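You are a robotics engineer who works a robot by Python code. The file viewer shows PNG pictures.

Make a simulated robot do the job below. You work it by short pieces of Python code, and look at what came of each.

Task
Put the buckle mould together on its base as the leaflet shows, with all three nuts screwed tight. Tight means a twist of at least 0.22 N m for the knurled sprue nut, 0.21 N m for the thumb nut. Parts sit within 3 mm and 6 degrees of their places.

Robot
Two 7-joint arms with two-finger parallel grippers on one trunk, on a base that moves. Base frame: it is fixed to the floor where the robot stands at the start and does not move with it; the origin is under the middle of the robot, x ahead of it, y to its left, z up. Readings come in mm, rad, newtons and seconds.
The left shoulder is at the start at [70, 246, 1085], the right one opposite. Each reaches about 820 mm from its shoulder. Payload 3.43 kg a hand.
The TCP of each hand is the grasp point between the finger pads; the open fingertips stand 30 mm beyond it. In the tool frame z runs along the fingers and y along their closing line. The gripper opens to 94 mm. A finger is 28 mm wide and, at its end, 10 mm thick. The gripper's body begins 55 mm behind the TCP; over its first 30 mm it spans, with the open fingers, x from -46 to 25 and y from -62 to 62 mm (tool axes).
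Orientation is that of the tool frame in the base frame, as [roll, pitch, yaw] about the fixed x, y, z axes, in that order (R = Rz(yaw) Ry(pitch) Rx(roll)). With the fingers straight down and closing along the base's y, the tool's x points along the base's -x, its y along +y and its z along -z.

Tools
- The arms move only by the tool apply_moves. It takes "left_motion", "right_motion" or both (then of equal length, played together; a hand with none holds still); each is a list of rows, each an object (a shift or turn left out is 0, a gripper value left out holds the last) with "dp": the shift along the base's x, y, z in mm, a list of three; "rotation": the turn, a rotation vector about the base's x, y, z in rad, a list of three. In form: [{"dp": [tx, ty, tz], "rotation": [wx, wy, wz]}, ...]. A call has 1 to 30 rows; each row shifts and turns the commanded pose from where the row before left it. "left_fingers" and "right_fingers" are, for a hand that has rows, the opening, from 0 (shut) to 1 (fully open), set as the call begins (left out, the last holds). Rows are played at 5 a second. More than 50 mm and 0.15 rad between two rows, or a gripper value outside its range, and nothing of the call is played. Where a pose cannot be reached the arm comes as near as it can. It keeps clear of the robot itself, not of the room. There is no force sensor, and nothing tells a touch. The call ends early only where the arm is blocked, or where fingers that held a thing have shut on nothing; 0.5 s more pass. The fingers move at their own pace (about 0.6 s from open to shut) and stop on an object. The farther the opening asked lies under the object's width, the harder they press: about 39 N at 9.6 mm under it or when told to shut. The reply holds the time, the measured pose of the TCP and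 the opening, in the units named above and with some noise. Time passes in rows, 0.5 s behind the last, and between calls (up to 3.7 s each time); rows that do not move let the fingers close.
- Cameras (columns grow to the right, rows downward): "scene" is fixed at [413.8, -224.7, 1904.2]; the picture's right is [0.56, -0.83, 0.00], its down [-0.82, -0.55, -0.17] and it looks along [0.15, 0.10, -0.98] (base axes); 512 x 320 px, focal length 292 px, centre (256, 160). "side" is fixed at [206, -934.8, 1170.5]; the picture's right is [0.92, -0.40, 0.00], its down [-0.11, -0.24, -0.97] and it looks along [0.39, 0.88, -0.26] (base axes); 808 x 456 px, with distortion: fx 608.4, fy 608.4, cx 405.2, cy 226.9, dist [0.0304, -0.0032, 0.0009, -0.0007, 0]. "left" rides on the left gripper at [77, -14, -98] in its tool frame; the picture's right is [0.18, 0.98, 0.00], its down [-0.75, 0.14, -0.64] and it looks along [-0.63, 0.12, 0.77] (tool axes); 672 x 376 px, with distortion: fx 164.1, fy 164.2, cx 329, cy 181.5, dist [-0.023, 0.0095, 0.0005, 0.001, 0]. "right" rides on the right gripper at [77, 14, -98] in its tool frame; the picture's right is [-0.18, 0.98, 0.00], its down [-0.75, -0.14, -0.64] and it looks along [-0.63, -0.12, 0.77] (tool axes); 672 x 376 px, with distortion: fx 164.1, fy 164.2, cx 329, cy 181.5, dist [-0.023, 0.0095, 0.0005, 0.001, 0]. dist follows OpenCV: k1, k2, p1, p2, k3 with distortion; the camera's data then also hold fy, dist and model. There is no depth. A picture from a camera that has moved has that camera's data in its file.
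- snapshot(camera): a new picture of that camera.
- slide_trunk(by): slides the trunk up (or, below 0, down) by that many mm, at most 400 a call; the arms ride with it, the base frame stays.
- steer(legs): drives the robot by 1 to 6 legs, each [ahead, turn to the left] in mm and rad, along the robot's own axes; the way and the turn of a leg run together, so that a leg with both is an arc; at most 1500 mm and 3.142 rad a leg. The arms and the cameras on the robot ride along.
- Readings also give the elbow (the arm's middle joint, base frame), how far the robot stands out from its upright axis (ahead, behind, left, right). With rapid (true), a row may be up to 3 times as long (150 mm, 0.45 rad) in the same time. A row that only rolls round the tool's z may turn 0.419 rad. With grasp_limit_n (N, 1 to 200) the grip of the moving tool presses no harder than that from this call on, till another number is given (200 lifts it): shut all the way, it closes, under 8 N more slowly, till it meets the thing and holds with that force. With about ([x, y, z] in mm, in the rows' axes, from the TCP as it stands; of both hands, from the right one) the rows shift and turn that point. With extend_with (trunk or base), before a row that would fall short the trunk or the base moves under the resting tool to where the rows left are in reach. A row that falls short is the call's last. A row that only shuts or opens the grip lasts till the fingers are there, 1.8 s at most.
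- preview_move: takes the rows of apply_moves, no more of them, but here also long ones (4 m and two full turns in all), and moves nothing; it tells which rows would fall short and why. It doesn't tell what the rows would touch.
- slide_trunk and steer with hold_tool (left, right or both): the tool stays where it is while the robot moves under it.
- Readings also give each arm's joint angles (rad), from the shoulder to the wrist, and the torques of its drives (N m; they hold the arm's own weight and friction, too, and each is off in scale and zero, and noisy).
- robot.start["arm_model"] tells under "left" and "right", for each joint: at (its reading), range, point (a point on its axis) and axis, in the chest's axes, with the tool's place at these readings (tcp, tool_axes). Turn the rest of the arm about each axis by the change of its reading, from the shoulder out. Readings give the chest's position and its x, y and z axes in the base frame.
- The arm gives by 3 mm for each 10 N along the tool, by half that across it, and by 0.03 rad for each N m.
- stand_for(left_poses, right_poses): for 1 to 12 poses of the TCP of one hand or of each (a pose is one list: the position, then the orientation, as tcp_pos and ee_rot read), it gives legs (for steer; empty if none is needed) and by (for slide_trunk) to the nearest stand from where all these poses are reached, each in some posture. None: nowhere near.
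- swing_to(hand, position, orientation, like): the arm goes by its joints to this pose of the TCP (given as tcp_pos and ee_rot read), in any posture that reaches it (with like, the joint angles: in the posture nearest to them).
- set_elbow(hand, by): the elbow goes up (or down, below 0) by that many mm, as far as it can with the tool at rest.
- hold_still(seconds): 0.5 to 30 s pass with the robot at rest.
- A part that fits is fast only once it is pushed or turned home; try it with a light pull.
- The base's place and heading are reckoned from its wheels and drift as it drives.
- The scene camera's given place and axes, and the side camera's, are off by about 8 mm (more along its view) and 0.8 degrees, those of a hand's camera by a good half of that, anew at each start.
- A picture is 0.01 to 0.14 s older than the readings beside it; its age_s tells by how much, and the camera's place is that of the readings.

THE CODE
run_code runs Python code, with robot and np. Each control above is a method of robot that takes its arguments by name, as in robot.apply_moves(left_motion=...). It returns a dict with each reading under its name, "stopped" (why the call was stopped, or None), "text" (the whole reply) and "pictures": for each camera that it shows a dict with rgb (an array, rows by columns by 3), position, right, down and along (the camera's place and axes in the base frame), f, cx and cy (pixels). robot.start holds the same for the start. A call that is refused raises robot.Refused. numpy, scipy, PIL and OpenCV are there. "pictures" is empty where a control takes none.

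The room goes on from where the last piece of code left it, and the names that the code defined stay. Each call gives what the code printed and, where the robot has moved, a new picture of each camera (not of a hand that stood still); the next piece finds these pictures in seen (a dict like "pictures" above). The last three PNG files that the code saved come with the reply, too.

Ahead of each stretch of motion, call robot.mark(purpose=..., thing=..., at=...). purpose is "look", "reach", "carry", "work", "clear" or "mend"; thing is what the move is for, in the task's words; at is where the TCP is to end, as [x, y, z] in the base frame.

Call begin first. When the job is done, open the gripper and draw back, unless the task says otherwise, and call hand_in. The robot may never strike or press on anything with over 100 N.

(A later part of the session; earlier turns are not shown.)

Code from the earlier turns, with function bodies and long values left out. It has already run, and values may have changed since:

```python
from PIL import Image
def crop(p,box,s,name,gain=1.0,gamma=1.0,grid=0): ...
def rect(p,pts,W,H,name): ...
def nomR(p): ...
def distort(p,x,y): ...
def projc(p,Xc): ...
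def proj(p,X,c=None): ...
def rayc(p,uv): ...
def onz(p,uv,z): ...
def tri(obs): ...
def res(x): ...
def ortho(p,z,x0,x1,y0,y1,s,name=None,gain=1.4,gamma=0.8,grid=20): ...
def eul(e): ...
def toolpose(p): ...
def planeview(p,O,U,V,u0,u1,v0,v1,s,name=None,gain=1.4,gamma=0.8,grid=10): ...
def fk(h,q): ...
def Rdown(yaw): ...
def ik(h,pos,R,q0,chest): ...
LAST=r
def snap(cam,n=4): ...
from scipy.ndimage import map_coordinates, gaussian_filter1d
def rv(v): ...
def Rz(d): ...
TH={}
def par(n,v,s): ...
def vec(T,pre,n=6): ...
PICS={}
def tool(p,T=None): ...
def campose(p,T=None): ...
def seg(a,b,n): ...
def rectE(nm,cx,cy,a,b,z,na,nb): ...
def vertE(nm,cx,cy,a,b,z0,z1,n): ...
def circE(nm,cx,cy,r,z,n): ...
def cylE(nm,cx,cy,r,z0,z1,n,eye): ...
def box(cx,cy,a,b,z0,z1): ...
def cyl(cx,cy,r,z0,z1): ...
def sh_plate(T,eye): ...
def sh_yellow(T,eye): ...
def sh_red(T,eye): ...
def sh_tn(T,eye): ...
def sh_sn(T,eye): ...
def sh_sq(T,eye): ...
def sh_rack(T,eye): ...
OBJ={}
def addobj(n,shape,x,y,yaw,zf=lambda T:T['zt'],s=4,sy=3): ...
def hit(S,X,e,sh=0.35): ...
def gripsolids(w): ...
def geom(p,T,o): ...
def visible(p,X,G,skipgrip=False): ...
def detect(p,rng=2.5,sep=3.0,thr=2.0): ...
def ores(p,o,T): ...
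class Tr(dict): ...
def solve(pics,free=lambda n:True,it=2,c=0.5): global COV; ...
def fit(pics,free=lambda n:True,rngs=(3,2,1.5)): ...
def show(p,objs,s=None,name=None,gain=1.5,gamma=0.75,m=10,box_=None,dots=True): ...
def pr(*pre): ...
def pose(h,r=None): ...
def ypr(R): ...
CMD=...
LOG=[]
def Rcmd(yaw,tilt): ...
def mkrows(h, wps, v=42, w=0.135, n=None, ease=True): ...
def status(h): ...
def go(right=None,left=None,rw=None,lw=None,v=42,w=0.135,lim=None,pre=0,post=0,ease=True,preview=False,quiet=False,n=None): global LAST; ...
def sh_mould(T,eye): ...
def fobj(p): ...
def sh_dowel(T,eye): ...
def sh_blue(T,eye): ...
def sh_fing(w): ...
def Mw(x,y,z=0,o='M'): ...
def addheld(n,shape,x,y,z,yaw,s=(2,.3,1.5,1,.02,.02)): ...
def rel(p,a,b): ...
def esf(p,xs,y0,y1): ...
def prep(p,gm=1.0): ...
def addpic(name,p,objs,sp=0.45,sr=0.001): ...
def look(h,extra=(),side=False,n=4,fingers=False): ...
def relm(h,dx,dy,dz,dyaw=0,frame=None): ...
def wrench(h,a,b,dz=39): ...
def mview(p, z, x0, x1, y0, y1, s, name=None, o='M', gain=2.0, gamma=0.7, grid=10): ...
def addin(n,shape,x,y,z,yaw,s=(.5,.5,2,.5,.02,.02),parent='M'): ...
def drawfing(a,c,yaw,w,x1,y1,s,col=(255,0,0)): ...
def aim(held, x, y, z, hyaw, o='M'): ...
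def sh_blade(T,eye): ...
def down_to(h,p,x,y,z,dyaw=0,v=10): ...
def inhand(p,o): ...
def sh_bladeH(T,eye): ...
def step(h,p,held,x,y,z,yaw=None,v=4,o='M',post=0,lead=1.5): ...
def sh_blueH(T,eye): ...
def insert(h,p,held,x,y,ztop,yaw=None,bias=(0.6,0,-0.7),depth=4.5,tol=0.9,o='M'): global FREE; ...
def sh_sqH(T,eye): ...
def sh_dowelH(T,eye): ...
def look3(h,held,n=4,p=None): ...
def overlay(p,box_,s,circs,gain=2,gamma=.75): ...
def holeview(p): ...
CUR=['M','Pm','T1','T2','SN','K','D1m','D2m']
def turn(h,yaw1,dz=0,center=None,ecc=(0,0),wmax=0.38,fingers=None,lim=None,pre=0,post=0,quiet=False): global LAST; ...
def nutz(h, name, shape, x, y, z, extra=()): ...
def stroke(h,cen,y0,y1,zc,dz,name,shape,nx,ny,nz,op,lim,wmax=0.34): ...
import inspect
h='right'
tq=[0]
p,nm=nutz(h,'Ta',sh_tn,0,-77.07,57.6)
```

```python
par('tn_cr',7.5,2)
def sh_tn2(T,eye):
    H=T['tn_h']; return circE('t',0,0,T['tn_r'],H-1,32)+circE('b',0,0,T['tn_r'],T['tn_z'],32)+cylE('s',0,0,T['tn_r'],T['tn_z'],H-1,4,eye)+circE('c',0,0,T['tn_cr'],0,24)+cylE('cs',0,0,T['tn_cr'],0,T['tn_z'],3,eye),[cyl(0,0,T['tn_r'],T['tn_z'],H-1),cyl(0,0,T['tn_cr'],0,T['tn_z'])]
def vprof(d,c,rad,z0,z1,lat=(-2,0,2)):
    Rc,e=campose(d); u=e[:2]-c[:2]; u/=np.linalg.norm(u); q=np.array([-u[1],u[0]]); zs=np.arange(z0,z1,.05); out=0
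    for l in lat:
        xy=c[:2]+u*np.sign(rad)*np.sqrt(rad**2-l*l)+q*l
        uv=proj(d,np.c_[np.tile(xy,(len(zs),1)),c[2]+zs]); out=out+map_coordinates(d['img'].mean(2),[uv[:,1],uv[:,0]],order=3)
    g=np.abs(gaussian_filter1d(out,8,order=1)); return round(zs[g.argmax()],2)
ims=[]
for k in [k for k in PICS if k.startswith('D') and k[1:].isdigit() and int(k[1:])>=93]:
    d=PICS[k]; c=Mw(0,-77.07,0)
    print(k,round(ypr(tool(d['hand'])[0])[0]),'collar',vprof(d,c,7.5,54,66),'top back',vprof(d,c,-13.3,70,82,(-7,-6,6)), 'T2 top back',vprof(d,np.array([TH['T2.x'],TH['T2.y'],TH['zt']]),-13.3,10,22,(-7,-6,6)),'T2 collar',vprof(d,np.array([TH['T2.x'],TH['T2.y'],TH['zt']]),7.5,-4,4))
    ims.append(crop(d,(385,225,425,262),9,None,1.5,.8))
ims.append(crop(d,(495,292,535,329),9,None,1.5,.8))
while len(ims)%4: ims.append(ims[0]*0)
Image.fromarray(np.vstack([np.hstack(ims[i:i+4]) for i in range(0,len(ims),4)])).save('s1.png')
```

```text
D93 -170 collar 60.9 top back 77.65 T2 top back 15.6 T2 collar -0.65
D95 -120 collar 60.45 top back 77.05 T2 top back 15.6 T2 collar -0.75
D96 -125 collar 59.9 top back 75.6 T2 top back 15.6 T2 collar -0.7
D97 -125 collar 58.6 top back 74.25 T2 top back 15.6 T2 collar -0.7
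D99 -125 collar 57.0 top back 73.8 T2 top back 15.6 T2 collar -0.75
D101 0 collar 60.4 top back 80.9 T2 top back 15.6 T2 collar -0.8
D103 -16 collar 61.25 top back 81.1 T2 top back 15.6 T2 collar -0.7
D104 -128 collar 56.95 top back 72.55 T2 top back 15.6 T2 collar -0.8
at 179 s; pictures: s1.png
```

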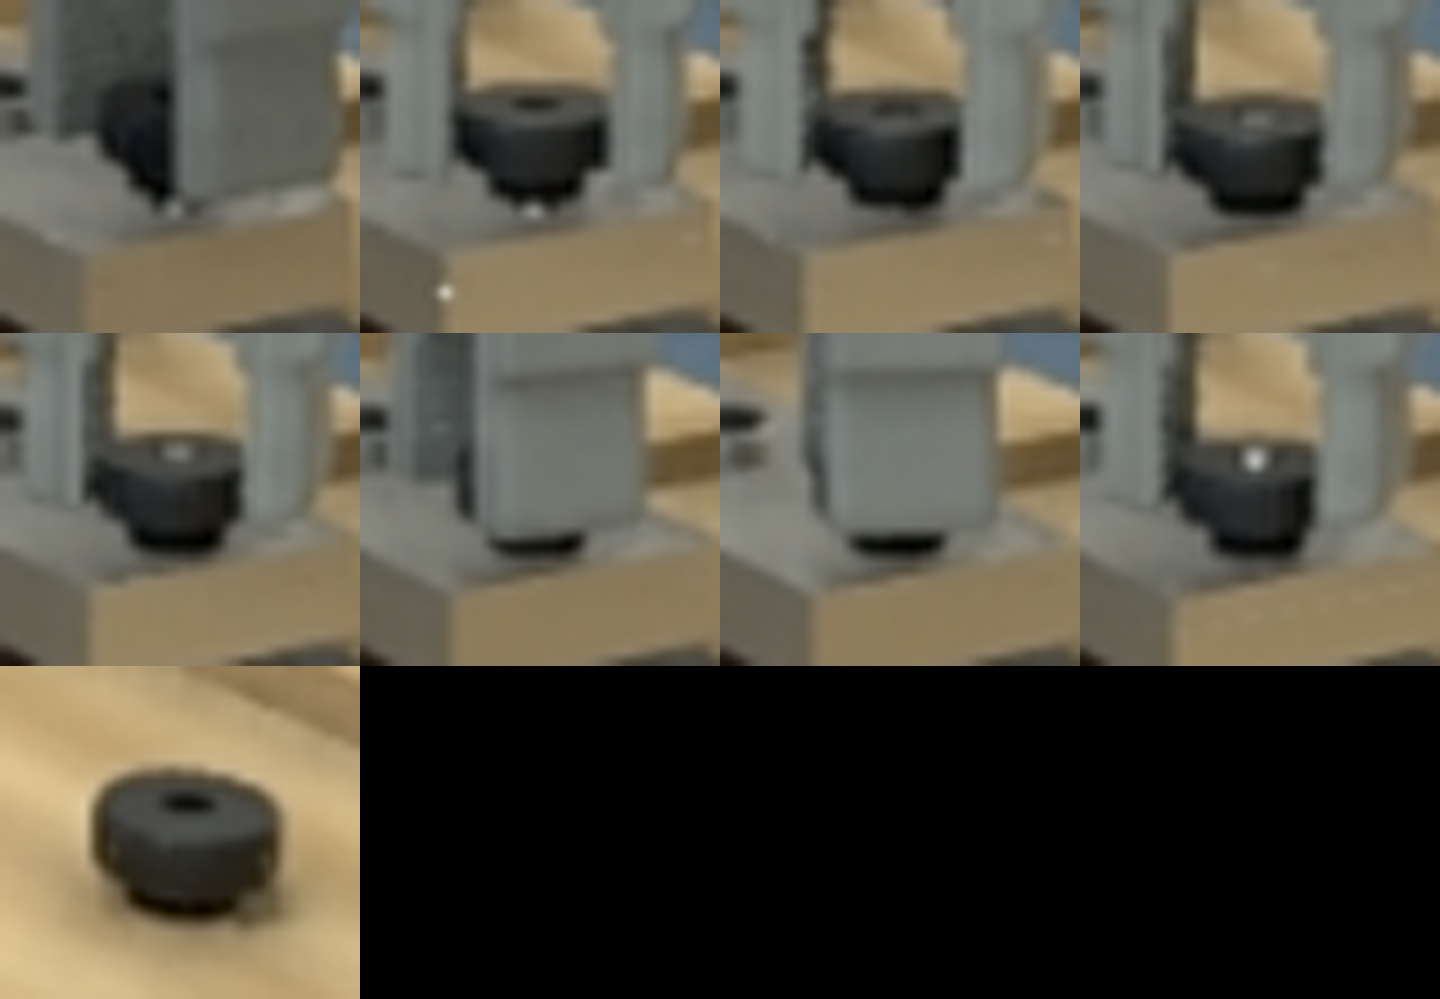

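```python
robot.mark(purpose='work', thing='thumb nut', at=[577.8,-111.7,928.6])
CEN2=np.array([577.3,-112.4])
turn(h,100,929.7-CMD[h]['p'][2],CEN2,fingers=34,pre=1,wmax=0.40); FREE=LAST
turn(h,70,0,None,fingers=0,lim=24,pre=2,wmax=0.18)
tq=[LAST[h+'_joint torques'][6]]
while tq[-1]<0.36 and CMD[h]['yaw']>-105:
    turn(h,CMD[h]['yaw']-(30 if tq[-1]<0.2 else 15),0,None,wmax=0.27); tq.append(LAST[h+'_joint torques'][6])
print(tq)
p,nm=nutz(h,'Ta',sh_tn,0,-77.07,57.0)
a=show(p['side'],[],name='s1.png',box_=(360,215,450,280),gain=1.6,s=14,dots=False)
```

```text
right t=181.9 pos [ 578.3 -111.9  928.7] err [ 1.   0.5 -1. ] yaw 99.84 (-0.16) tilt [1.53 2.9 ] w 33.7 
   q [2.271, 0.579, 0.923, 1.998, -0.705, -1.388, -0.218] tq [9.57, 0.36, 9.8, -3.44, -0.03, 0.01, -0.04] chest [144.0, -0.1, 1083.5] [0.0002, 0.0, 1.0] stopped None
right t=184.0 pos [ 577.9 -112.2  928.3] err [ 0.6  0.2 -1.4] yaw 69.82 (-0.18) tilt [0.2  0.56] w 27.0 
   q [2.37, 0.508, 0.813, 2.0, -0.646, -1.279, 0.218] tq [9.45, 0.41, 8.94, -3.52, 0.16, 0.38, 0.13] chest [143.9, -0.1, 1083.9] [0.0, 0.0, 1.0] stopped None
right t=184.8 pos [ 577.8 -112.2  928.2] err [ 0.5  0.2 -1.5] yaw 39.91 (-0.09) tilt [ 2.5  -0.51] w 27.0 
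   q [2.463, 0.424, 0.709, 2.004, -0.565, -1.169, 0.634] tq [10.37, 0.04, 8.37, -4.88, 0.03, 0.0, 0.14] chest [143.2, -0.1, 1085.0] [0.0003, 0.0002, 1.0] stopped None
right t=185.8 pos [ 576.4 -112.7  927.6] err [-0.9 -0.3 -2.1] yaw 10.18 (0.18) tilt [4.34 1.8 ] w 27.0 
   q [2.543, 0.33, 0.62, 2.005, -0.459, -1.077, 1.033] tq [9.83, 1.77, 7.42, -6.06, 0.02, 0.3, 0.24] chest [142.8, -0.4, 1084.6] [0.0, -0.0002, 1.0] stopped None
right t=186.5 pos [ 573.8 -111.2  928.6] err [-3.5  1.2 -1.1] yaw -5.36 (-0.36) tilt [-0.93  7.12] w 27.1 
   q [2.588, 0.262, 0.567, 2.002, -0.372, -1.031, 1.222] tq [10.54, 1.4, 5.03, -7.83, -0.7, 0.5, 0.05] chest [143.9, 0.3, 1084.8] [-0.0004, 0.0006, 1.0] stopped None
right t=187.5 pos [ 578.  -113.   928.9] err [ 0.7 -0.6 -0.8] yaw -34.93 (0.07) tilt [-0.98  3.12] w 26.8 
   q [2.651, 0.157, 0.492, 1.998, -0.229, -0.963, 1.597] tq [8.37, 2.5, 3.84, -5.74, -0.03, 0.04, 0.12] chest [143.2, -0.9, 1085.1] [0.0002, -0.0002, 1.0] stopped None
right t=188.4 pos [ 577.9 -113.   928.8] err [ 0.6 -0.6 -0.9] yaw -65.01 (-0.01) tilt [-2.97 -0.73] w 27.1 
   q [2.717, 0.023, 0.41, 2.0, -0.028, -0.902, 1.936] tq [8.13, 3.09, 1.98, -6.06, 0.26, 0.28, 0.1] chest [143.0, -0.7, 1085.1] [0.0001, 0.0, 1.0] stopped None
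right t=189.3 pos [ 577.9 -112.9  928.7] err [ 0.6 -0.5 -1. ] yaw -94.97 (0.03) tilt [3.21 2.32] w 27.0 
   q [2.761, -0.087, 0.347, 2.0, 0.164, -0.881, 2.297] tq [8.29, 4.03, 0.36, -5.89, 0.0, -0.03, 0.09] chest [142.9, -0.7, 1085.1] [0.0, 0.0001, 1.0] stopped None
right t=190.2 pos [ 578.  -113.   928.8] err [ 0.7 -0.6 -0.9] yaw -125.34 (-0.34) tilt [2.76 7.35] w 27.0 
   q [2.793, -0.197, 0.293, 1.997, 0.353, -0.89, 2.679] tq [8.7, 4.08, -2.2, -6.04, -0.09, 0.45, 0.19] chest [143.5, 0.2, 1083.8] [-0.0002, 0.0003, 1.0] stopped None
[0.13, 0.14, 0.24, 0.05, 0.12, 0.1, 0.09, 0.19]
R105 tool [ 578.13 -111.97  928.02] yaw -125.28 [2.7  6.56] vs cmd [ 0.83  0.43 -1.68] dev [ 0.36  0.29  0.18 -0.86 -0.8   1.47]
  nut at [np.float64(0.1), np.float64(-77.16), np.float64(56.8)] in hand [ -0.01  -0.02 -39.99]
at 190 s; pictures: scene, side, s1.png
```

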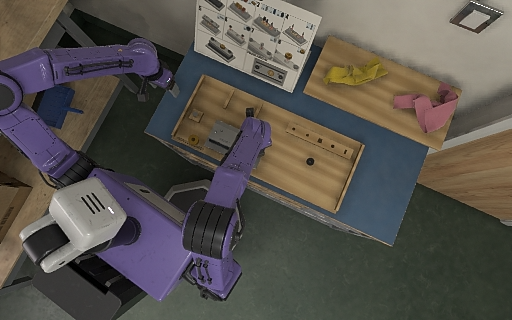

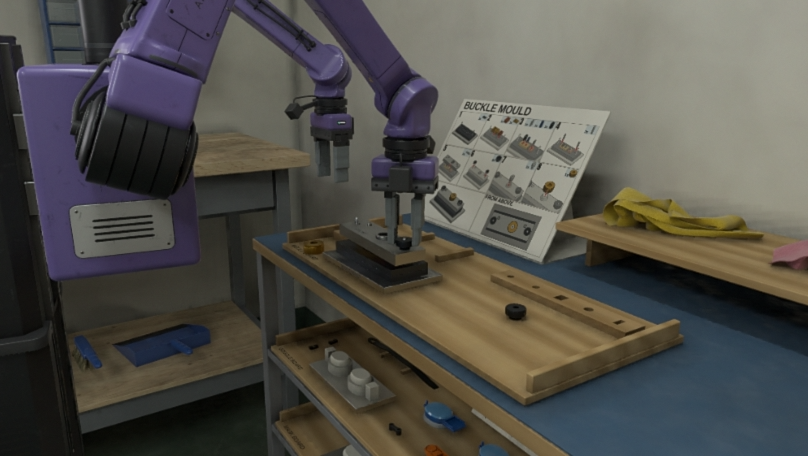

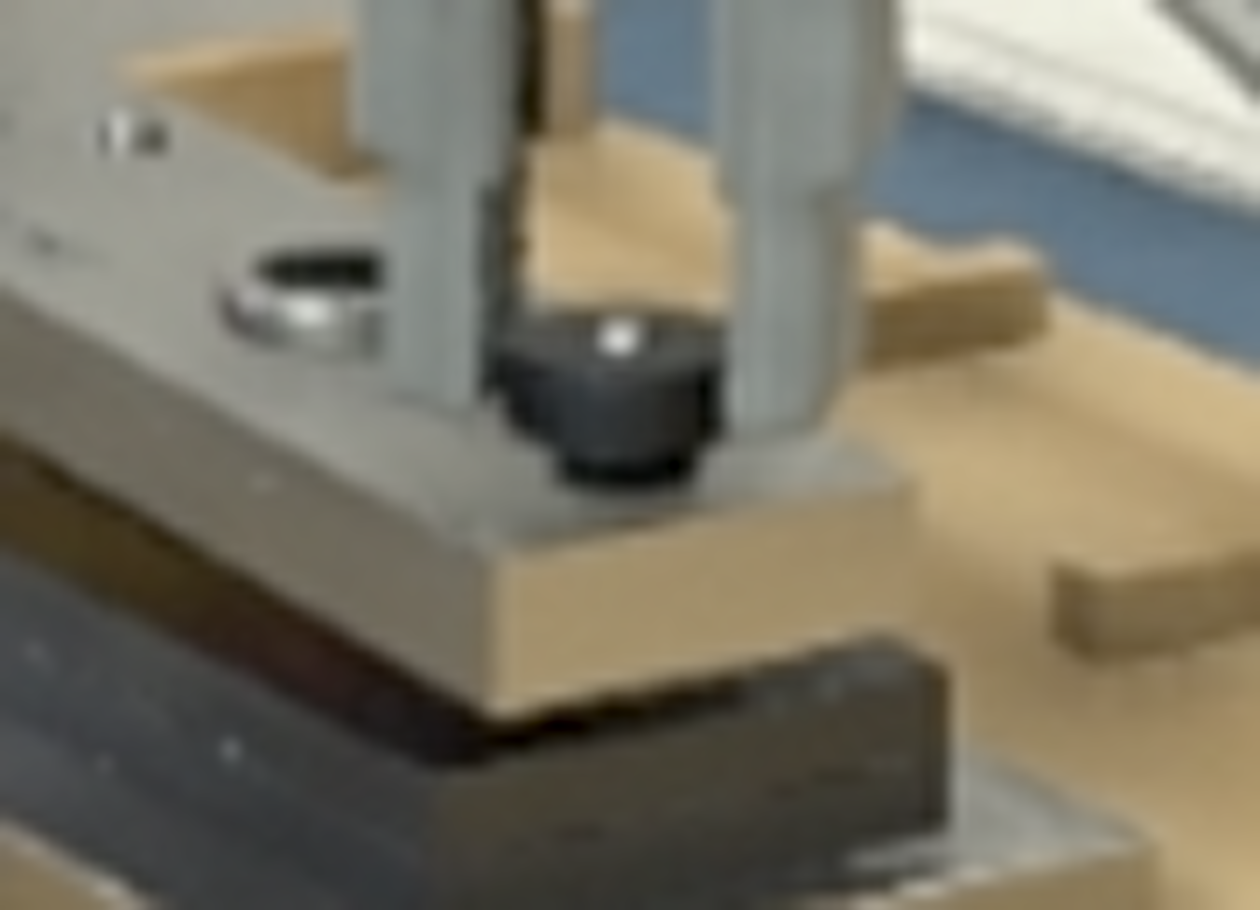

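```python
def platepose(p,name):
    addin(name,sh_plate,.8,.57,39.6,0,s=(1,1,2,1,.03,.03))
    ps=[p]+([p['side']] if 'side' in p else [])
    for q in ps: q['objs']=[name if o.startswith('Pm') else o for o in q['objs']]
    fit(ps,lambda n:n.startswith((name+'.','p_'+p['name']+'_')),(3,2.5,2,1.5)); pr(name+'.')
    R,t=OBJ[name]['pose'](TH); Rm,tm=OBJ['M']['pose'](TH,None)
    print('  top z at right stud, boss, left stud',[round((t+R@[0,y,17.9])[2]-TH['zt'],2) for y in (-77,-13,77)])
for k in ('R97','R99','R101','R104','R105'): platepose(PICS[k],'Pm'+k)
a=np.vstack([crop(PICS[k],(325,208,445,280),7,None,1.6,.8) for k in ('D97','D105')])
b=np.vstack([show(PICS[k],[],box_=(325,208,445,280),s=7,gain=1.6) for k in ('D97','D105')])
Image.fromarray(np.hstack([a,b])).save('s1.png')
a=show(PICS['R105'],[],name='s3.png',box_=(40,0,400,200),gain=1.5,s=4)
```

```text
PmR97.x=0.96; PmR97.y=0.22; PmR97.z=39.86; PmR97.a=-0.06; PmR97.r=1.41; PmR97.p=-8.30
  top z at right stud, boss, left stud [np.float64(57.65), np.float64(57.74), np.float64(57.86)]
PmR99.x=1.01; PmR99.y=0.28; PmR99.z=40.02; PmR99.a=-0.08; PmR99.r=4.07; PmR99.p=-11.97
  top z at right stud, boss, left stud [np.float64(57.6), np.float64(57.86), np.float64(58.23)]
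PmR101.x=0.90; PmR101.y=-0.06; PmR101.z=39.88; PmR101.a=-0.01; PmR101.r=11.50; PmR101.p=6.36
  top z at right stud, boss, left stud [np.float64(56.89), np.float64(57.63), np.float64(58.66)]
PmR104.x=1.04; PmR104.y=-0.56; PmR104.z=40.81; PmR104.a=-0.06; PmR104.r=29.72; PmR104.p=-9.41
  top z at right stud, boss, left stud [np.float64(56.41), np.float64(58.31), np.float64(60.99)]
PmR105.x=1.08; PmR105.y=-0.45; PmR105.z=41.14; PmR105.a=-0.07; PmR105.r=39.88; PmR105.p=-7.81
  top z at right stud, boss, left stud [np.float64(55.96), np.float64(58.51), np.float64(62.1)]
at 190 s; pictures: s1.png, s3.png
```

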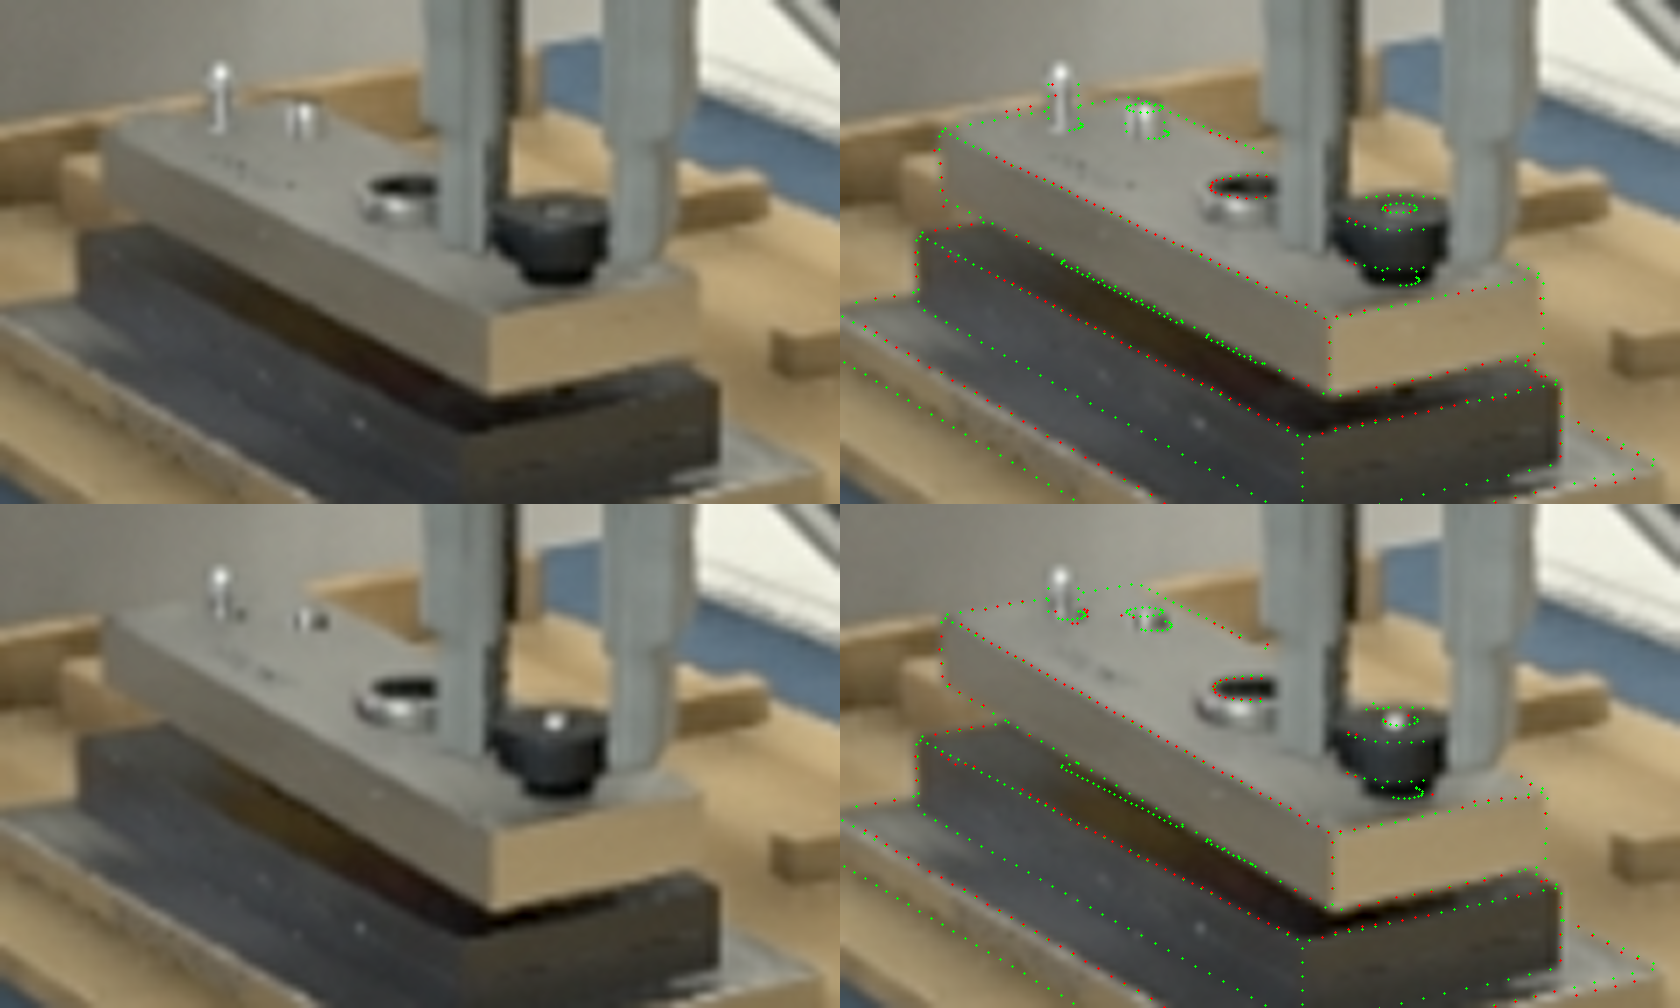

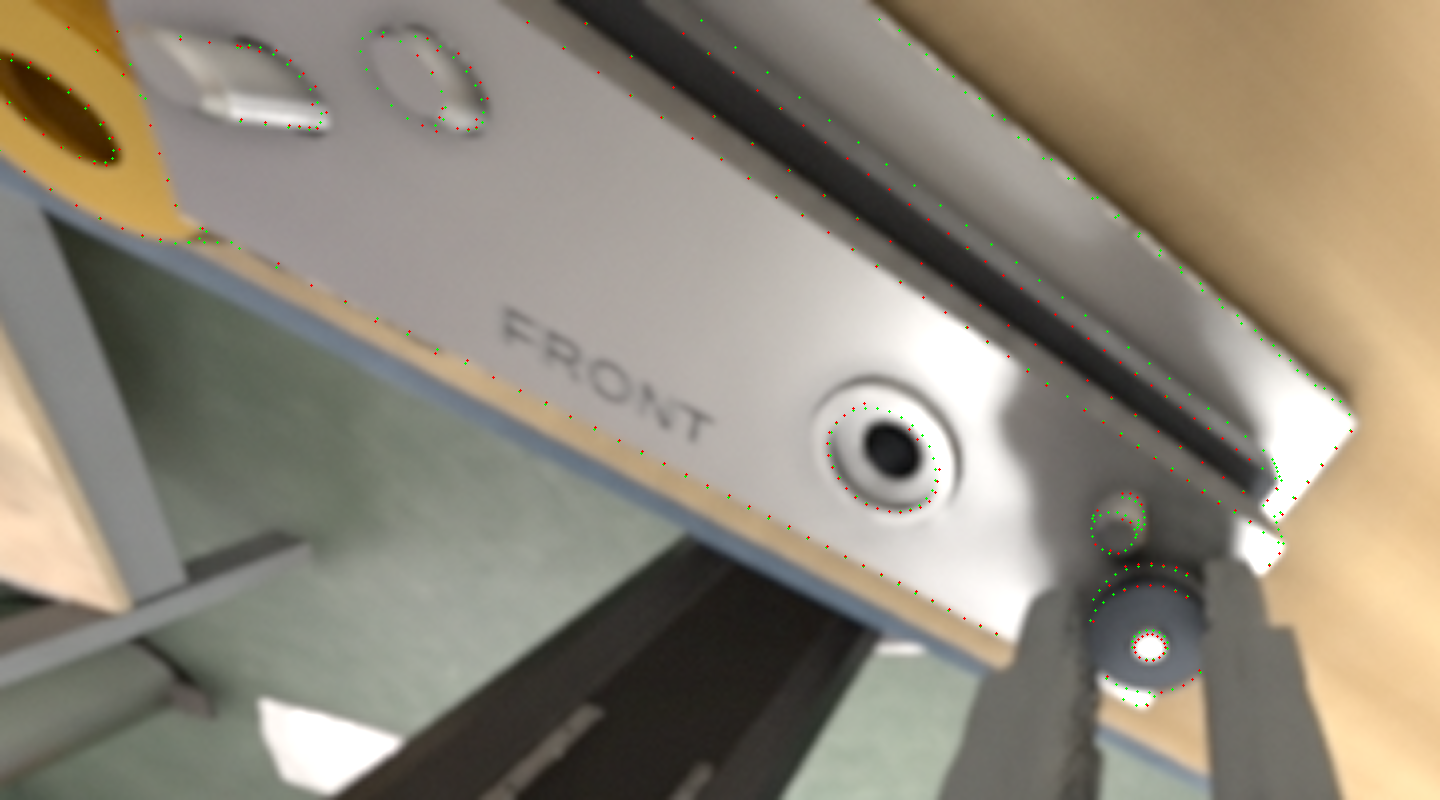

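```python
robot.mark(purpose='mend', thing='thumb nut', at=[577.8,-111.7,930])
turn(h,140,1.8,np.array([577.0,-112.4]),wmax=0.34)
turn(h,-95,930.8-CMD[h]['p'][2],CEN2,fingers=34,pre=1,wmax=0.40)
p=look(h,[],True,4); platepose(p,'Pm'+p['name'])
```

```text
right t=193.7 pos [ 577.3 -112.2  930.3] err [ 0.3  0.2 -1.2] yaw 139.89 (-0.11) tilt [ 1.86 -0.26] w 26.9 
   q [2.159, 0.648, 1.047, 2.005, -0.763, -1.499, -0.827] tq [10.43, 1.04, 10.55, -3.74, -0.39, -1.14, -0.06] chest [143.5, 0.7, 1084.5] [0.0004, 0.0008, 1.0] stopped None
right t=197.2 pos [ 576.8 -112.4  928.3] err [-0.5  0.  -2.5] yaw -95.43 (-0.43) tilt [ 4.83 -2.06] w 33.9 
   q [2.763, -0.087, 0.347, 2.004, 0.161, -0.873, 2.302] tq [8.63, 4.18, 0.92, -5.45, 0.0, 0.14, -0.07] chest [144.9, -0.3, 1085.0] [0.0002, -0.0001, 1.0] stopped None
R106 tool [ 577.98 -112.18  927.94] yaw -95.45 [ 5.18 -3.17] vs cmd [ 0.68  0.22 -2.86] dev [ 0.36  0.54 -0.23 -0.39 -0.17  0.48]
PmR106.x=0.69; PmR106.y=0.76; PmR106.z=39.96; PmR106.a=-0.10; PmR106.r=13.85; PmR106.p=-2.06
  top z at right stud, boss, left stud [np.float64(56.79), np.float64(57.67), np.float64(58.92)]
at 197 s; pictures: scene, right, side
```

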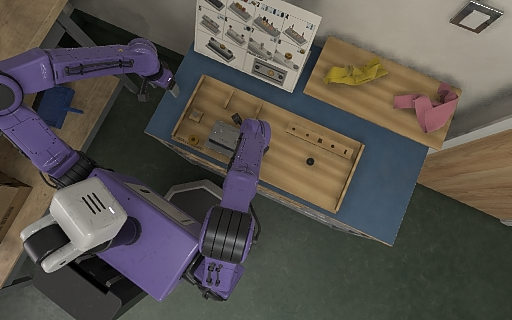

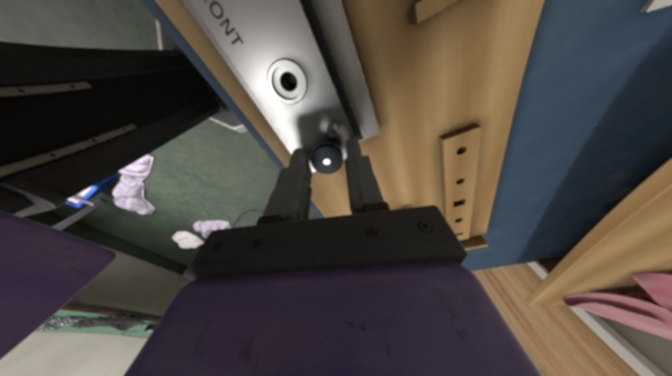

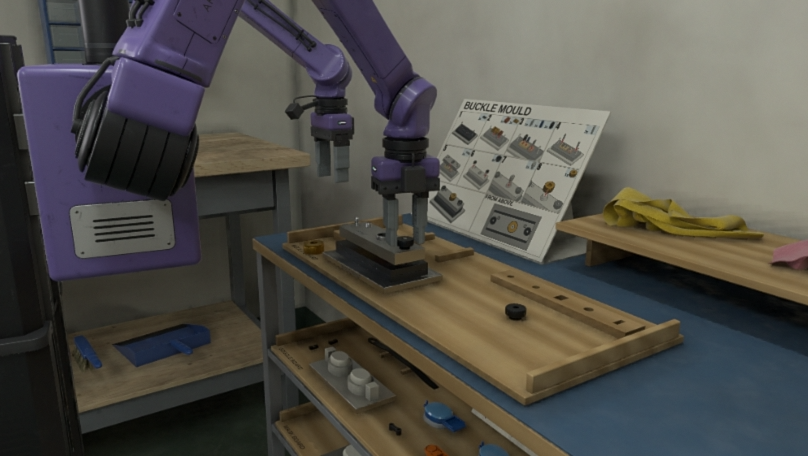

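```python
go(right=[relm(h,0,0,1.4)],rw=0,lim=20,n=1,quiet=True)
turn(h,70,0.2,np.array([577.2,-112.3]),wmax=0.34)
p=look(h,[],True,4); platepose(p,'Pm'+p['name'])
a=show(p['side'],[],name='s1.png',box_=(325,208,445,280),gain=1.6,s=11)
for c,l in LOG:
    if 108<l['time_s']<124: print(round(l['time_s'],1),c['right']['p'],round(c['right']['yaw']),np.array(l['right_tcp_pos'])-c['right']['p'],l['right_width'],l['right_joint angles'])
pr('T1h')
```

```text
right t=200.5 pos [ 577.5 -111.6  931.2] err [ 0.3  0.7 -1.2] yaw 69.99 (-0.01) tilt [ 6.37 -2.95] w 26.8 
   q [2.368, 0.52, 0.824, 2.004, -0.649, -1.29, 0.222] tq [9.17, 0.96, 7.98, -4.17, -0.44, -1.1, -0.04] chest [143.5, 0.1, 1084.4] [0.0001, 0.0008, 1.0] stopped None
R107 tool [ 578.1  -111.49  929.97] yaw 69.89 [ 4.75 -1.05] vs cmd [ 0.9   0.81 -2.43] dev [ 0.49 -0.04 -0.77  0.61  1.05 -1.59]
PmR107.x=0.33; PmR107.y=0.47; PmR107.z=39.84; PmR107.a=-0.36; PmR107.r=4.80; PmR107.p=-0.24
  top z at right stud, boss, left stud [np.float64(57.37), np.float64(57.68), np.float64(58.11)]
108.6 [ 675.53 -209.24  905.  ] 65 [-0.93 -2.16 -2.8 ] 40.7 [2.491, 0.047, 0.131, 1.676, 0.099, -0.97, -0.688]
112.6 [ 675.53 -209.24  905.  ] 65 [-1.03 -2.16 -2.5 ] 40.7 [2.492, 0.047, 0.131, 1.676, 0.099, -0.972, -0.688]
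114.2 [ 676.32 -208.92  870.55] 65 [-0.52 -0.08  0.15] 40.7 [2.417, 0.035, 0.129, 1.669, 0.073, -0.892, -0.705]
114.7 [ 676.61 -209.94  870.55] 65 [-0.61  0.04 -0.75] 40.7 [2.416, 0.037, 0.127, 1.665, 0.072, -0.892, -0.705]
115.9 [ 676.61 -209.94  870.55] 65 [-0.41 -0.16 -1.05] 27.5 [2.414, 0.037, 0.127, 1.663, 0.073, -0.894, -0.705]
120.5 [ 576.87 -112.23  951.6 ] 205 [ 0.23  1.23 -0.2 ] 27.2 [2.501, 0.442, 0.737, 1.988, -0.499, -1.248, -2.244]
121.2 [ 576.65 -112.94  945.58] 205 [ 0.65  0.44 -0.78] 27.2 [2.491, 0.438, 0.731, 1.993, -0.518, -1.229, -2.244]
122.4 [ 576.85 -113.33  939.96] 205 [-0.25  0.03  0.04] 27.2 [2.482, 0.438, 0.724, 1.998, -0.532, -1.215, -2.244]
123.1 [ 576.8  -113.04  934.96] 205 [ 0.2   1.24 -1.06] 27.2 [2.47, 0.435, 0.721, 1.997, -0.545, -1.201, -2.248]
123.7 [ 576.8  -113.04  929.96] 205 [0.1  0.64 3.64] 27.2 [2.466, 0.431, 0.719, 1.997, -0.552, -1.194, -2.246]
T1h.x=-0.34; T1h.y=-0.06; T1h.z=-38.38; T1h.a=-0.00; T1h.r=0.00; T1h.p=-0.34
at 200 s; pictures: scene, right, side, s1.png
```

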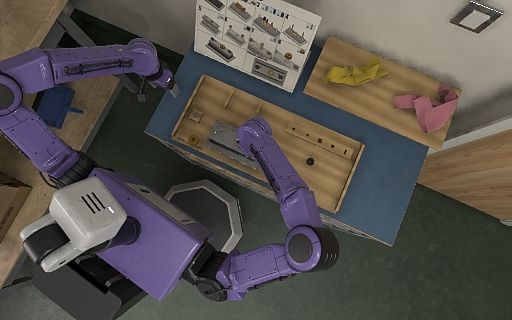

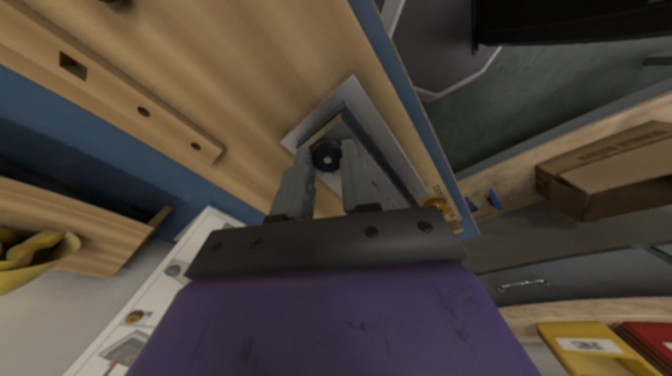

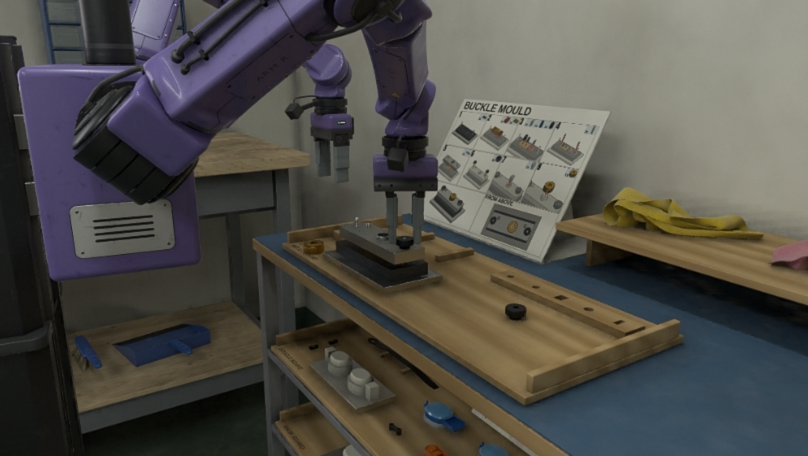

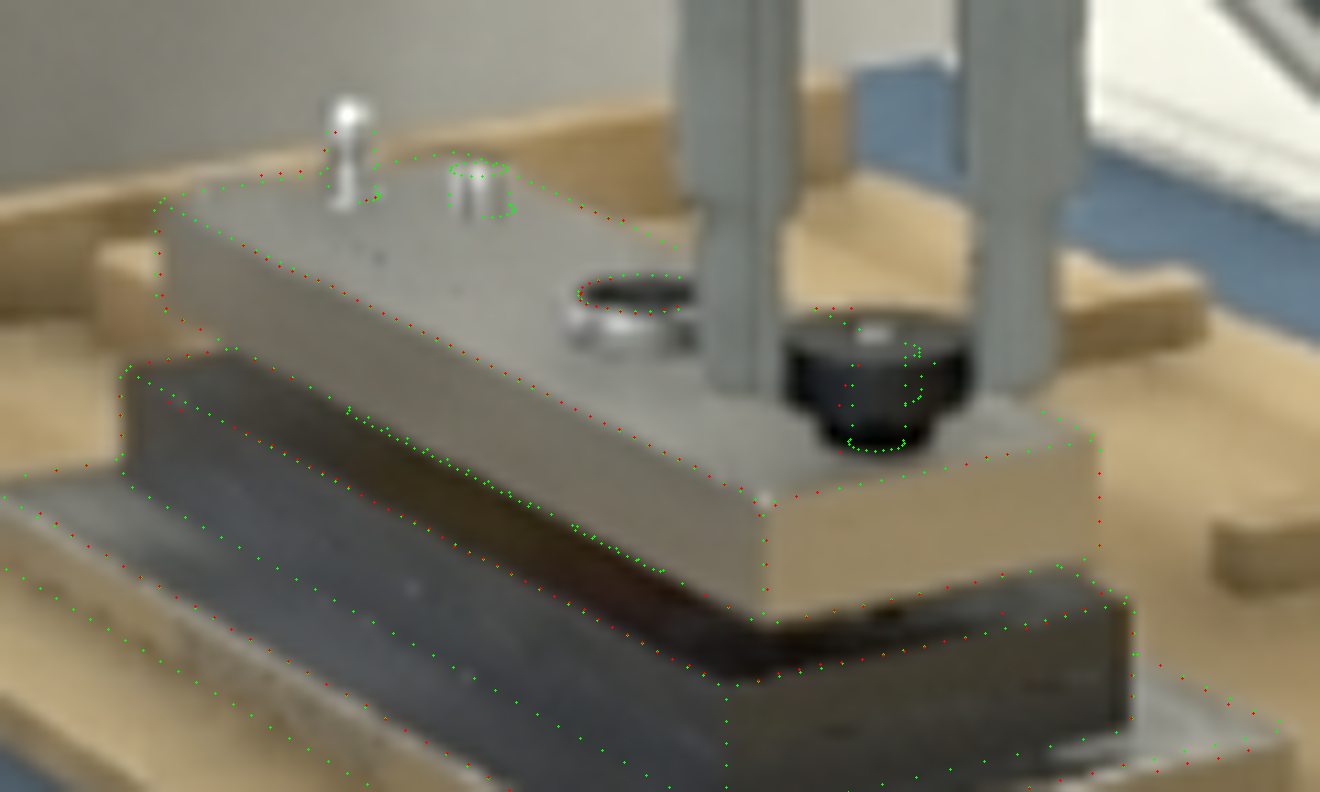

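```python
Rk,tk=OBJ['K']['pose'](TH,None); print('T2 in rack frame',Rk.T@(np.array([TH['T2.x'],TH['T2.y'],tk[2]])-tk)); pr('rk_','K.','k_')
turn(h,110,0.1,None,wmax=0.36,quiet=True)
robot.mark(purpose='clear', thing='thumb nut', at=[577.5,-112,955])
addin('T1m',sh_tn,0,-77.07,57.6,0,s=(.2,.2,1,.01,.002,.002)); 
if 'T1m' not in CUR: CUR.append('T1m')
c=CMD[h]['p']; go(right=[(c[0],c[1],955,110)],rw=40,pre=2,quiet=True)
robot.mark(purpose='reach', thing='second thumb nut', at=[662.8,-296.2,869.5])
go(right=[(600,-170,958,110),(661,-290,925,110),(663.2,-295.6,895,110)])
p=look(h,[],True,4); platepose(p,'Pm'+p['name'])
fit([p,p['side']],lambda n:n in('T2.x','T2.y') or n.startswith('p_'+p['name']+'_'),(2,1.5)); pr('T2.'); print(inhand(p,'T2'))
a=show(p,[],name='s1.png',box_=(200,40,500,240),gain=1.4,s=4.5)
```

```text
T2 in rack frame [-86.59  -0.42   0.  ]
rk_a=40.21; rk_b=255.52; rk_h=11.39; rk_sy=-2.24; rk_sa=17.13; rk_sb=14.70; K.x=748.09; K.y=-281.43; K.a=9.52
right t=204.8 pos [ 664.6 -294.   892.5] err [ 1.4  1.6 -2.5] yaw 109.70 (-0.30) tilt [1.61 4.39] w 40.1 
   q [2.119, 0.927, 0.86, 1.716, -0.827, -1.529, -0.838] tq [10.95, -2.9, 11.33, -2.45, -0.05, 0.04, 0.03] chest [143.7, 0.5, 1085.9] [0.0002, 0.0, 1.0] stopped None
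R108 tool [ 665.15 -294.94  892.13] yaw 109.76 [3.37 4.69] vs cmd [ 1.95  0.66 -2.87] dev [ 0.2  -0.11 -0.26 -0.03  0.03  0.37]
PmR108.x=0.72; PmR108.y=0.71; PmR108.z=39.67; PmR108.a=-0.35; PmR108.r=3.93; PmR108.p=-0.37
  top z at right stud, boss, left stud [np.float64(57.26), np.float64(57.51), np.float64(57.87)]
T2.x=662.63; T2.y=-295.93; T2.a=-0.00
(array([ -0.42,   2.46, -61.01]), np.float64(-109.75115931276171), array([-0.,  0.]))
at 205 s; pictures: scene, right, side, s1.png
```

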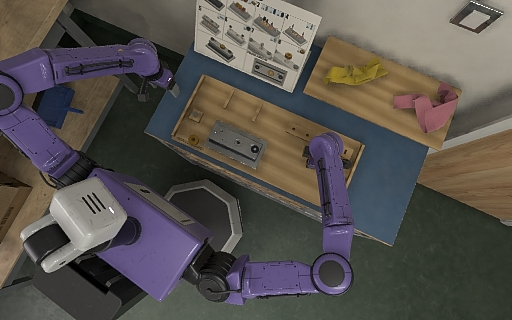

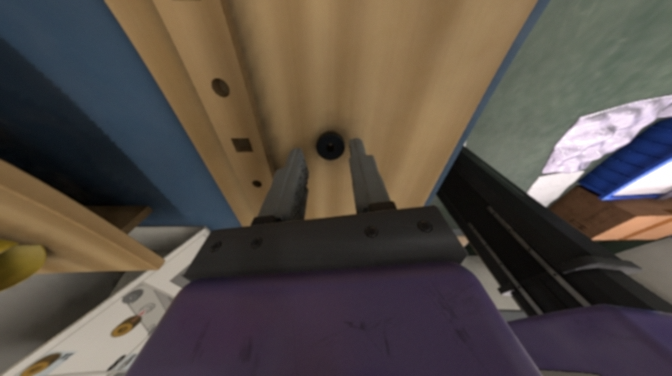

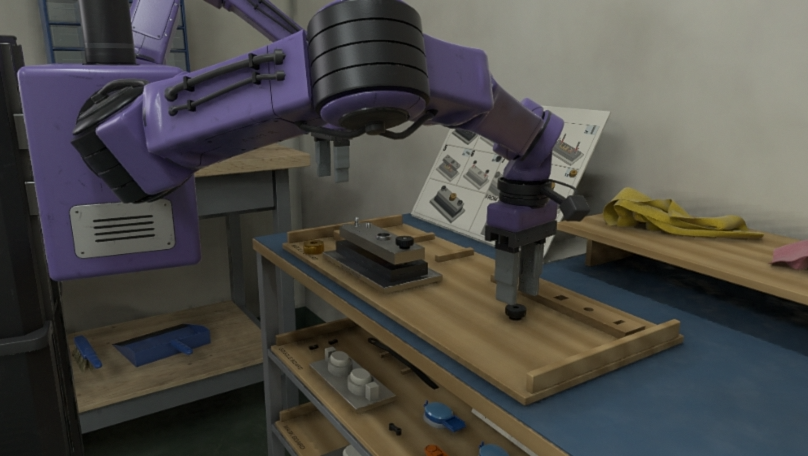

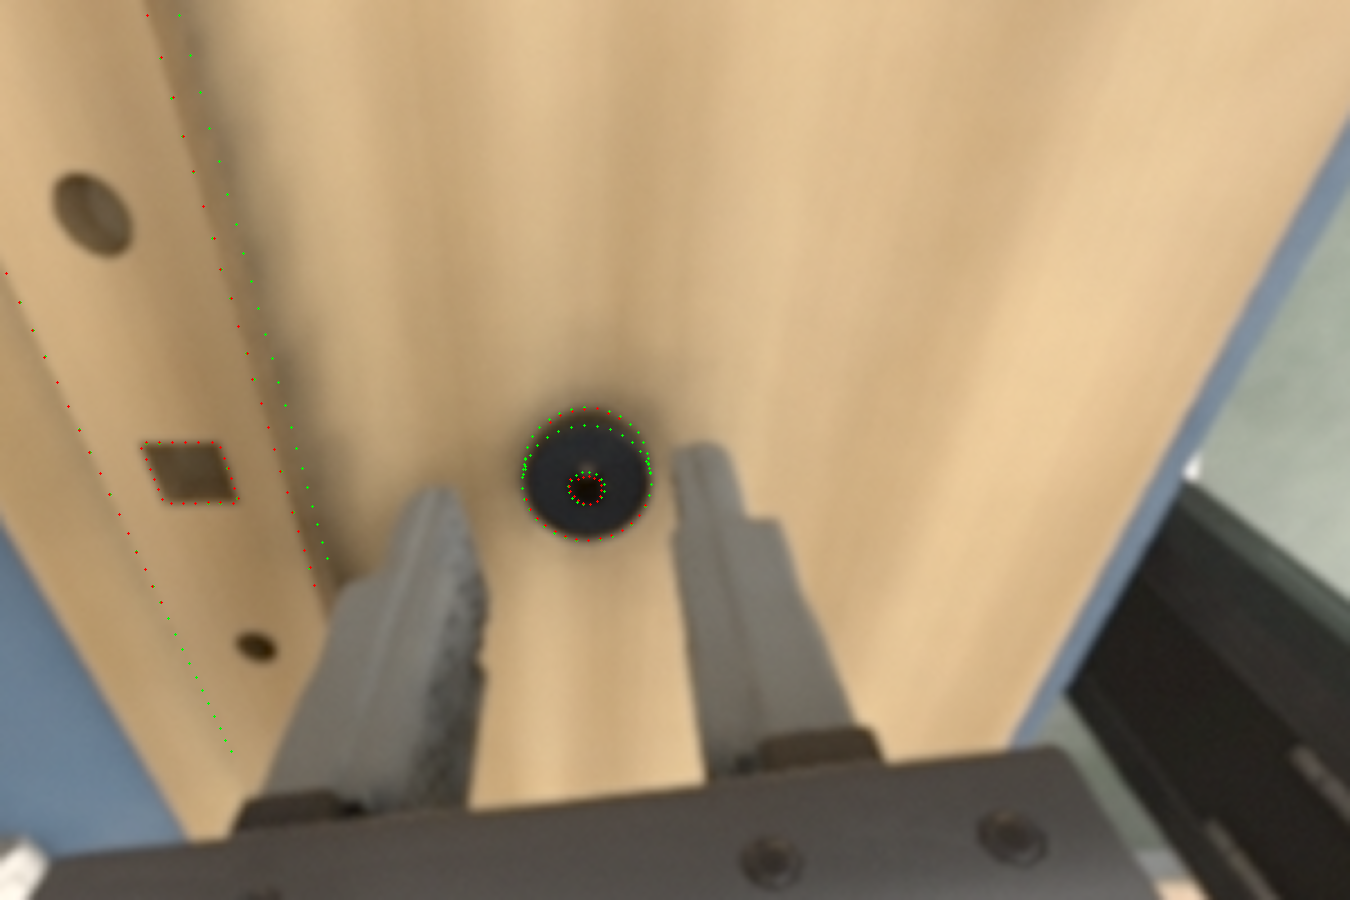

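```python
down_to(h,p,TH['T2.x']-0.4,TH['T2.y'],869.3,v=9)
p=look(h,[],False,3); d=inhand(p,'T2')[0]; print(d)
dw=Rz(CMD[h]['yaw'])@np.array([d[0],d[1],0])
go(right=[tuple(CMD[h]['p']+dw)] if np.abs(d[:2]).max()>0.4 else [],rw=0,lim=18,n=1,post=3)
addheld('T2h',sh_tn,0,0,d[2],0,s=(1.5,.3,1,.01,.004,.004)); CUR.remove('T2')
p=look(h,['T2h'],True,4); fit([p,p['side']],lambda n:n.startswith(('T2h.','p_'+p['name']+'_')),(2,1.5)); pr('T2h.'); print(TH['zt']-tool(p)[1][2])
for hy in (205,180):
    a=aim('T2h',0,77.07,82,hy); print(a)
    Q=go(right=[(662,-296,900,110),(640,-200,975,135),(a[0]+2,a[1]-15,972,hy),(*a,hy)],preview=True)
```

```text
right t=206.1 pos [ 661.4 -296.8  869.1] err [ 1.07 -0.17 -2.96] yaw 109.70 (-0.30) tilt [1.01 3.12] w 40.1 
   q [2.084, 0.93, 0.843, 1.73, -0.881, -1.466, -0.85] tq [9.98, -3.38, 11.53, -2.51, -0.07, 0.09, 0.0] chest [143.6, 0.4, 1085.9] [0.0001, -0.0001, 1.0] stopped None
R109 tool [ 661.92 -295.8   868.99] yaw 109.73 [2.35 3.11] vs cmd [ 1.59  0.83 -3.07] dev [-0.57  0.29  0.03 -0.06  0.32  0.09]
[ -0.48  -0.71 -37.76]
right t=207.6 pos [ 661.7 -297.3  869.5] err [ 0.54 -0.46 -2.56] yaw 109.93 (-0.07) tilt [1.   3.12] w 27.0 
   q [2.084, 0.932, 0.841, 1.726, -0.88, -1.468, -0.853] tq [10.32, -3.51, 11.5, -2.46, 0.02, -0.03, 0.0] chest [143.5, 0.5, 1085.9] [0.0001, 0.0, 1.0] stopped None
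R110 tool [ 662.35 -296.92  869.13] yaw 109.87 [1.95 2.56] vs cmd [ 1.19 -0.08 -2.93] dev [ 0.72  0.06  0.28  0.28 -0.09 -0.37]
T2h.x=0.84; T2h.y=-0.00; T2h.z=-38.40; T2h.a=-0.00; T2h.r=0.10; T2h.p=0.30
-37.913083344793336
[553.02  40.64 951.63]
16 every row is in reach
[553.1   40.29 951.63]
13 every row is in reach
at 208 s; pictures: scene, right, side
```

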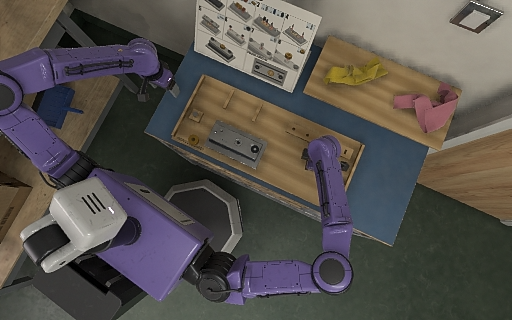

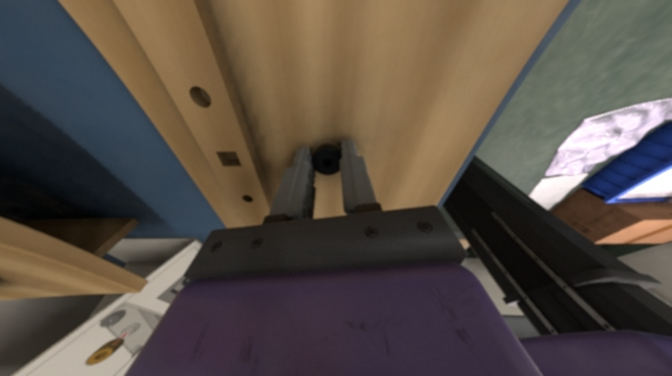

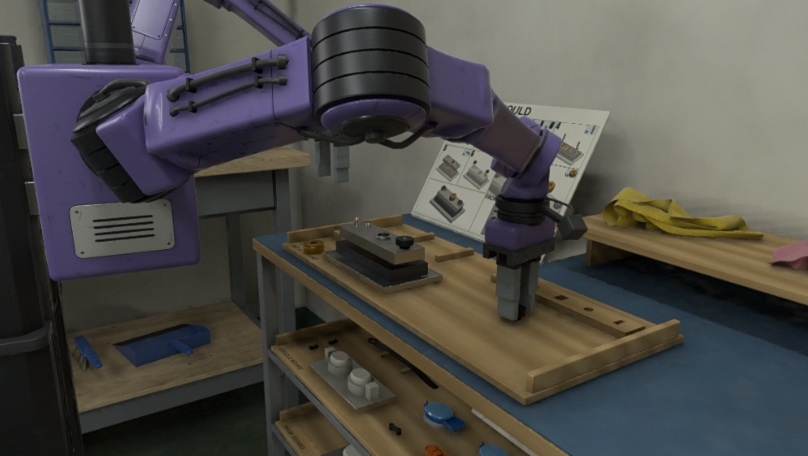

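```python
hy=215
a=aim('T2h',0,77.07,83,hy)
robot.mark(purpose='carry', thing='second thumb nut', at=[552.3,40.3,932.8])
go(right=[(661,-296,905,112),(640,-200,975,140),(a[0]+2,a[1]-15,972,hy-5),(a[0]-.6,a[1]-.3,a[2]+1,hy)])
p=look(h,['T2h'],True,4); fit([p,p['side']],lambda n:n.startswith(('T2h.','p_'+p['name']+'_')),(2,1.5)); pr('T2h.'); print(rel(p,'T2h','M'))
show(p,[],name='s1.png',box_=(150,40,450,240),gain=1.4,s=4.5); show(p['side'],[],name='s2.png',box_=(305,180,425,260),gain=1.6,s=11)
print(LAST['text'])
print(robot.preview_move(right_motion=[dict(dp=[0,0,-20])]+[dict(rotation=[0,0,-np.radians(20)])]*18)['text'])
```

```text
right t=211.3 pos [552.3  42.1 952.3] err [-0.05  1.63 -1.33] yaw -145.34 (-0.34) tilt [-3.78 -2.61] w 27.0 
   q [1.944, 0.23, 1.377, 1.745, -0.712, -1.698, -1.777] tq [10.11, 1.61, 12.2, -2.76, -0.03, 0.09, -0.02] chest [143.8, 0.6, 1086.0] [0.0003, 0.0, 1.0] stopped None
R111 tool [552.53  42.09 951.83] yaw -145.22 [-3.73 -1.75] vs cmd [ 0.18  1.63 -1.8 ] dev [0.05 0.03 0.47 0.35 0.52 0.7 ]
T2h.x=0.31; T2h.y=-0.03; T2h.z=-37.59; T2h.a=-0.00; T2h.r=0.18; T2h.p=-0.23
(array([ 0.32, 78.55, 83.03]), np.float64(-154.73804513632805), array([-4.18, -0.97]))
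time_s: 211.3
left_tcp_pos: [577.2, 255.1, 964.8]
left_ee_rot: [-3.141, 0.002, -2.981]
left_width: 70.1
left_joint angles: [2.885, 0.354, 0.141, 2.082, -0.206, -1.051, 0.813]
left_joint torques: [9.21, -1.12, 4.88, -6.91, 0.3, 0.07, -0.08]
left_elbow: [310.3, 342.6, 1339.3]
right_tcp_pos: [552.3, 42.1, 952.3]
right_ee_rot: [3.137, 0.0, 0.605]
right_width: 27.0
right_joint angles: [1.944, 0.23, 1.377, 1.745, -0.712, -1.698, -1.777]
right_joint torques: [10.11, 1.61, 12.2, -2.76, -0.03, 0.09, -0.02]
right_elbow: [485.4, -284.2, 1185.5]
right joints allow a turn about the tool's z of: [4.189, -1.92]
trunk travel left (down, up): [-665.0, 175.0]
robot x, y, heading: [144.2, 1.0, 0.002]
stands out: [506.0, 272.0, 409.0, 342.0]
chest position: [143.8, 0.6, 1086.0]
chest axes: [[1.0, 0.0022, -0.0003], [-0.0022, 1.0, 0.0], [0.0003, 0.0, 1.0]]
right hand would fall short: row 18, 19 (row 18: the arm would meet the robot's body; short by 0.0 mm and 0.227 rad; another posture of the arm reaches the last pose; with extend_with the robot looks for a place from which the rows are in reach)
at 211 s; pictures: scene, right, side, s1.png, s2.png
```

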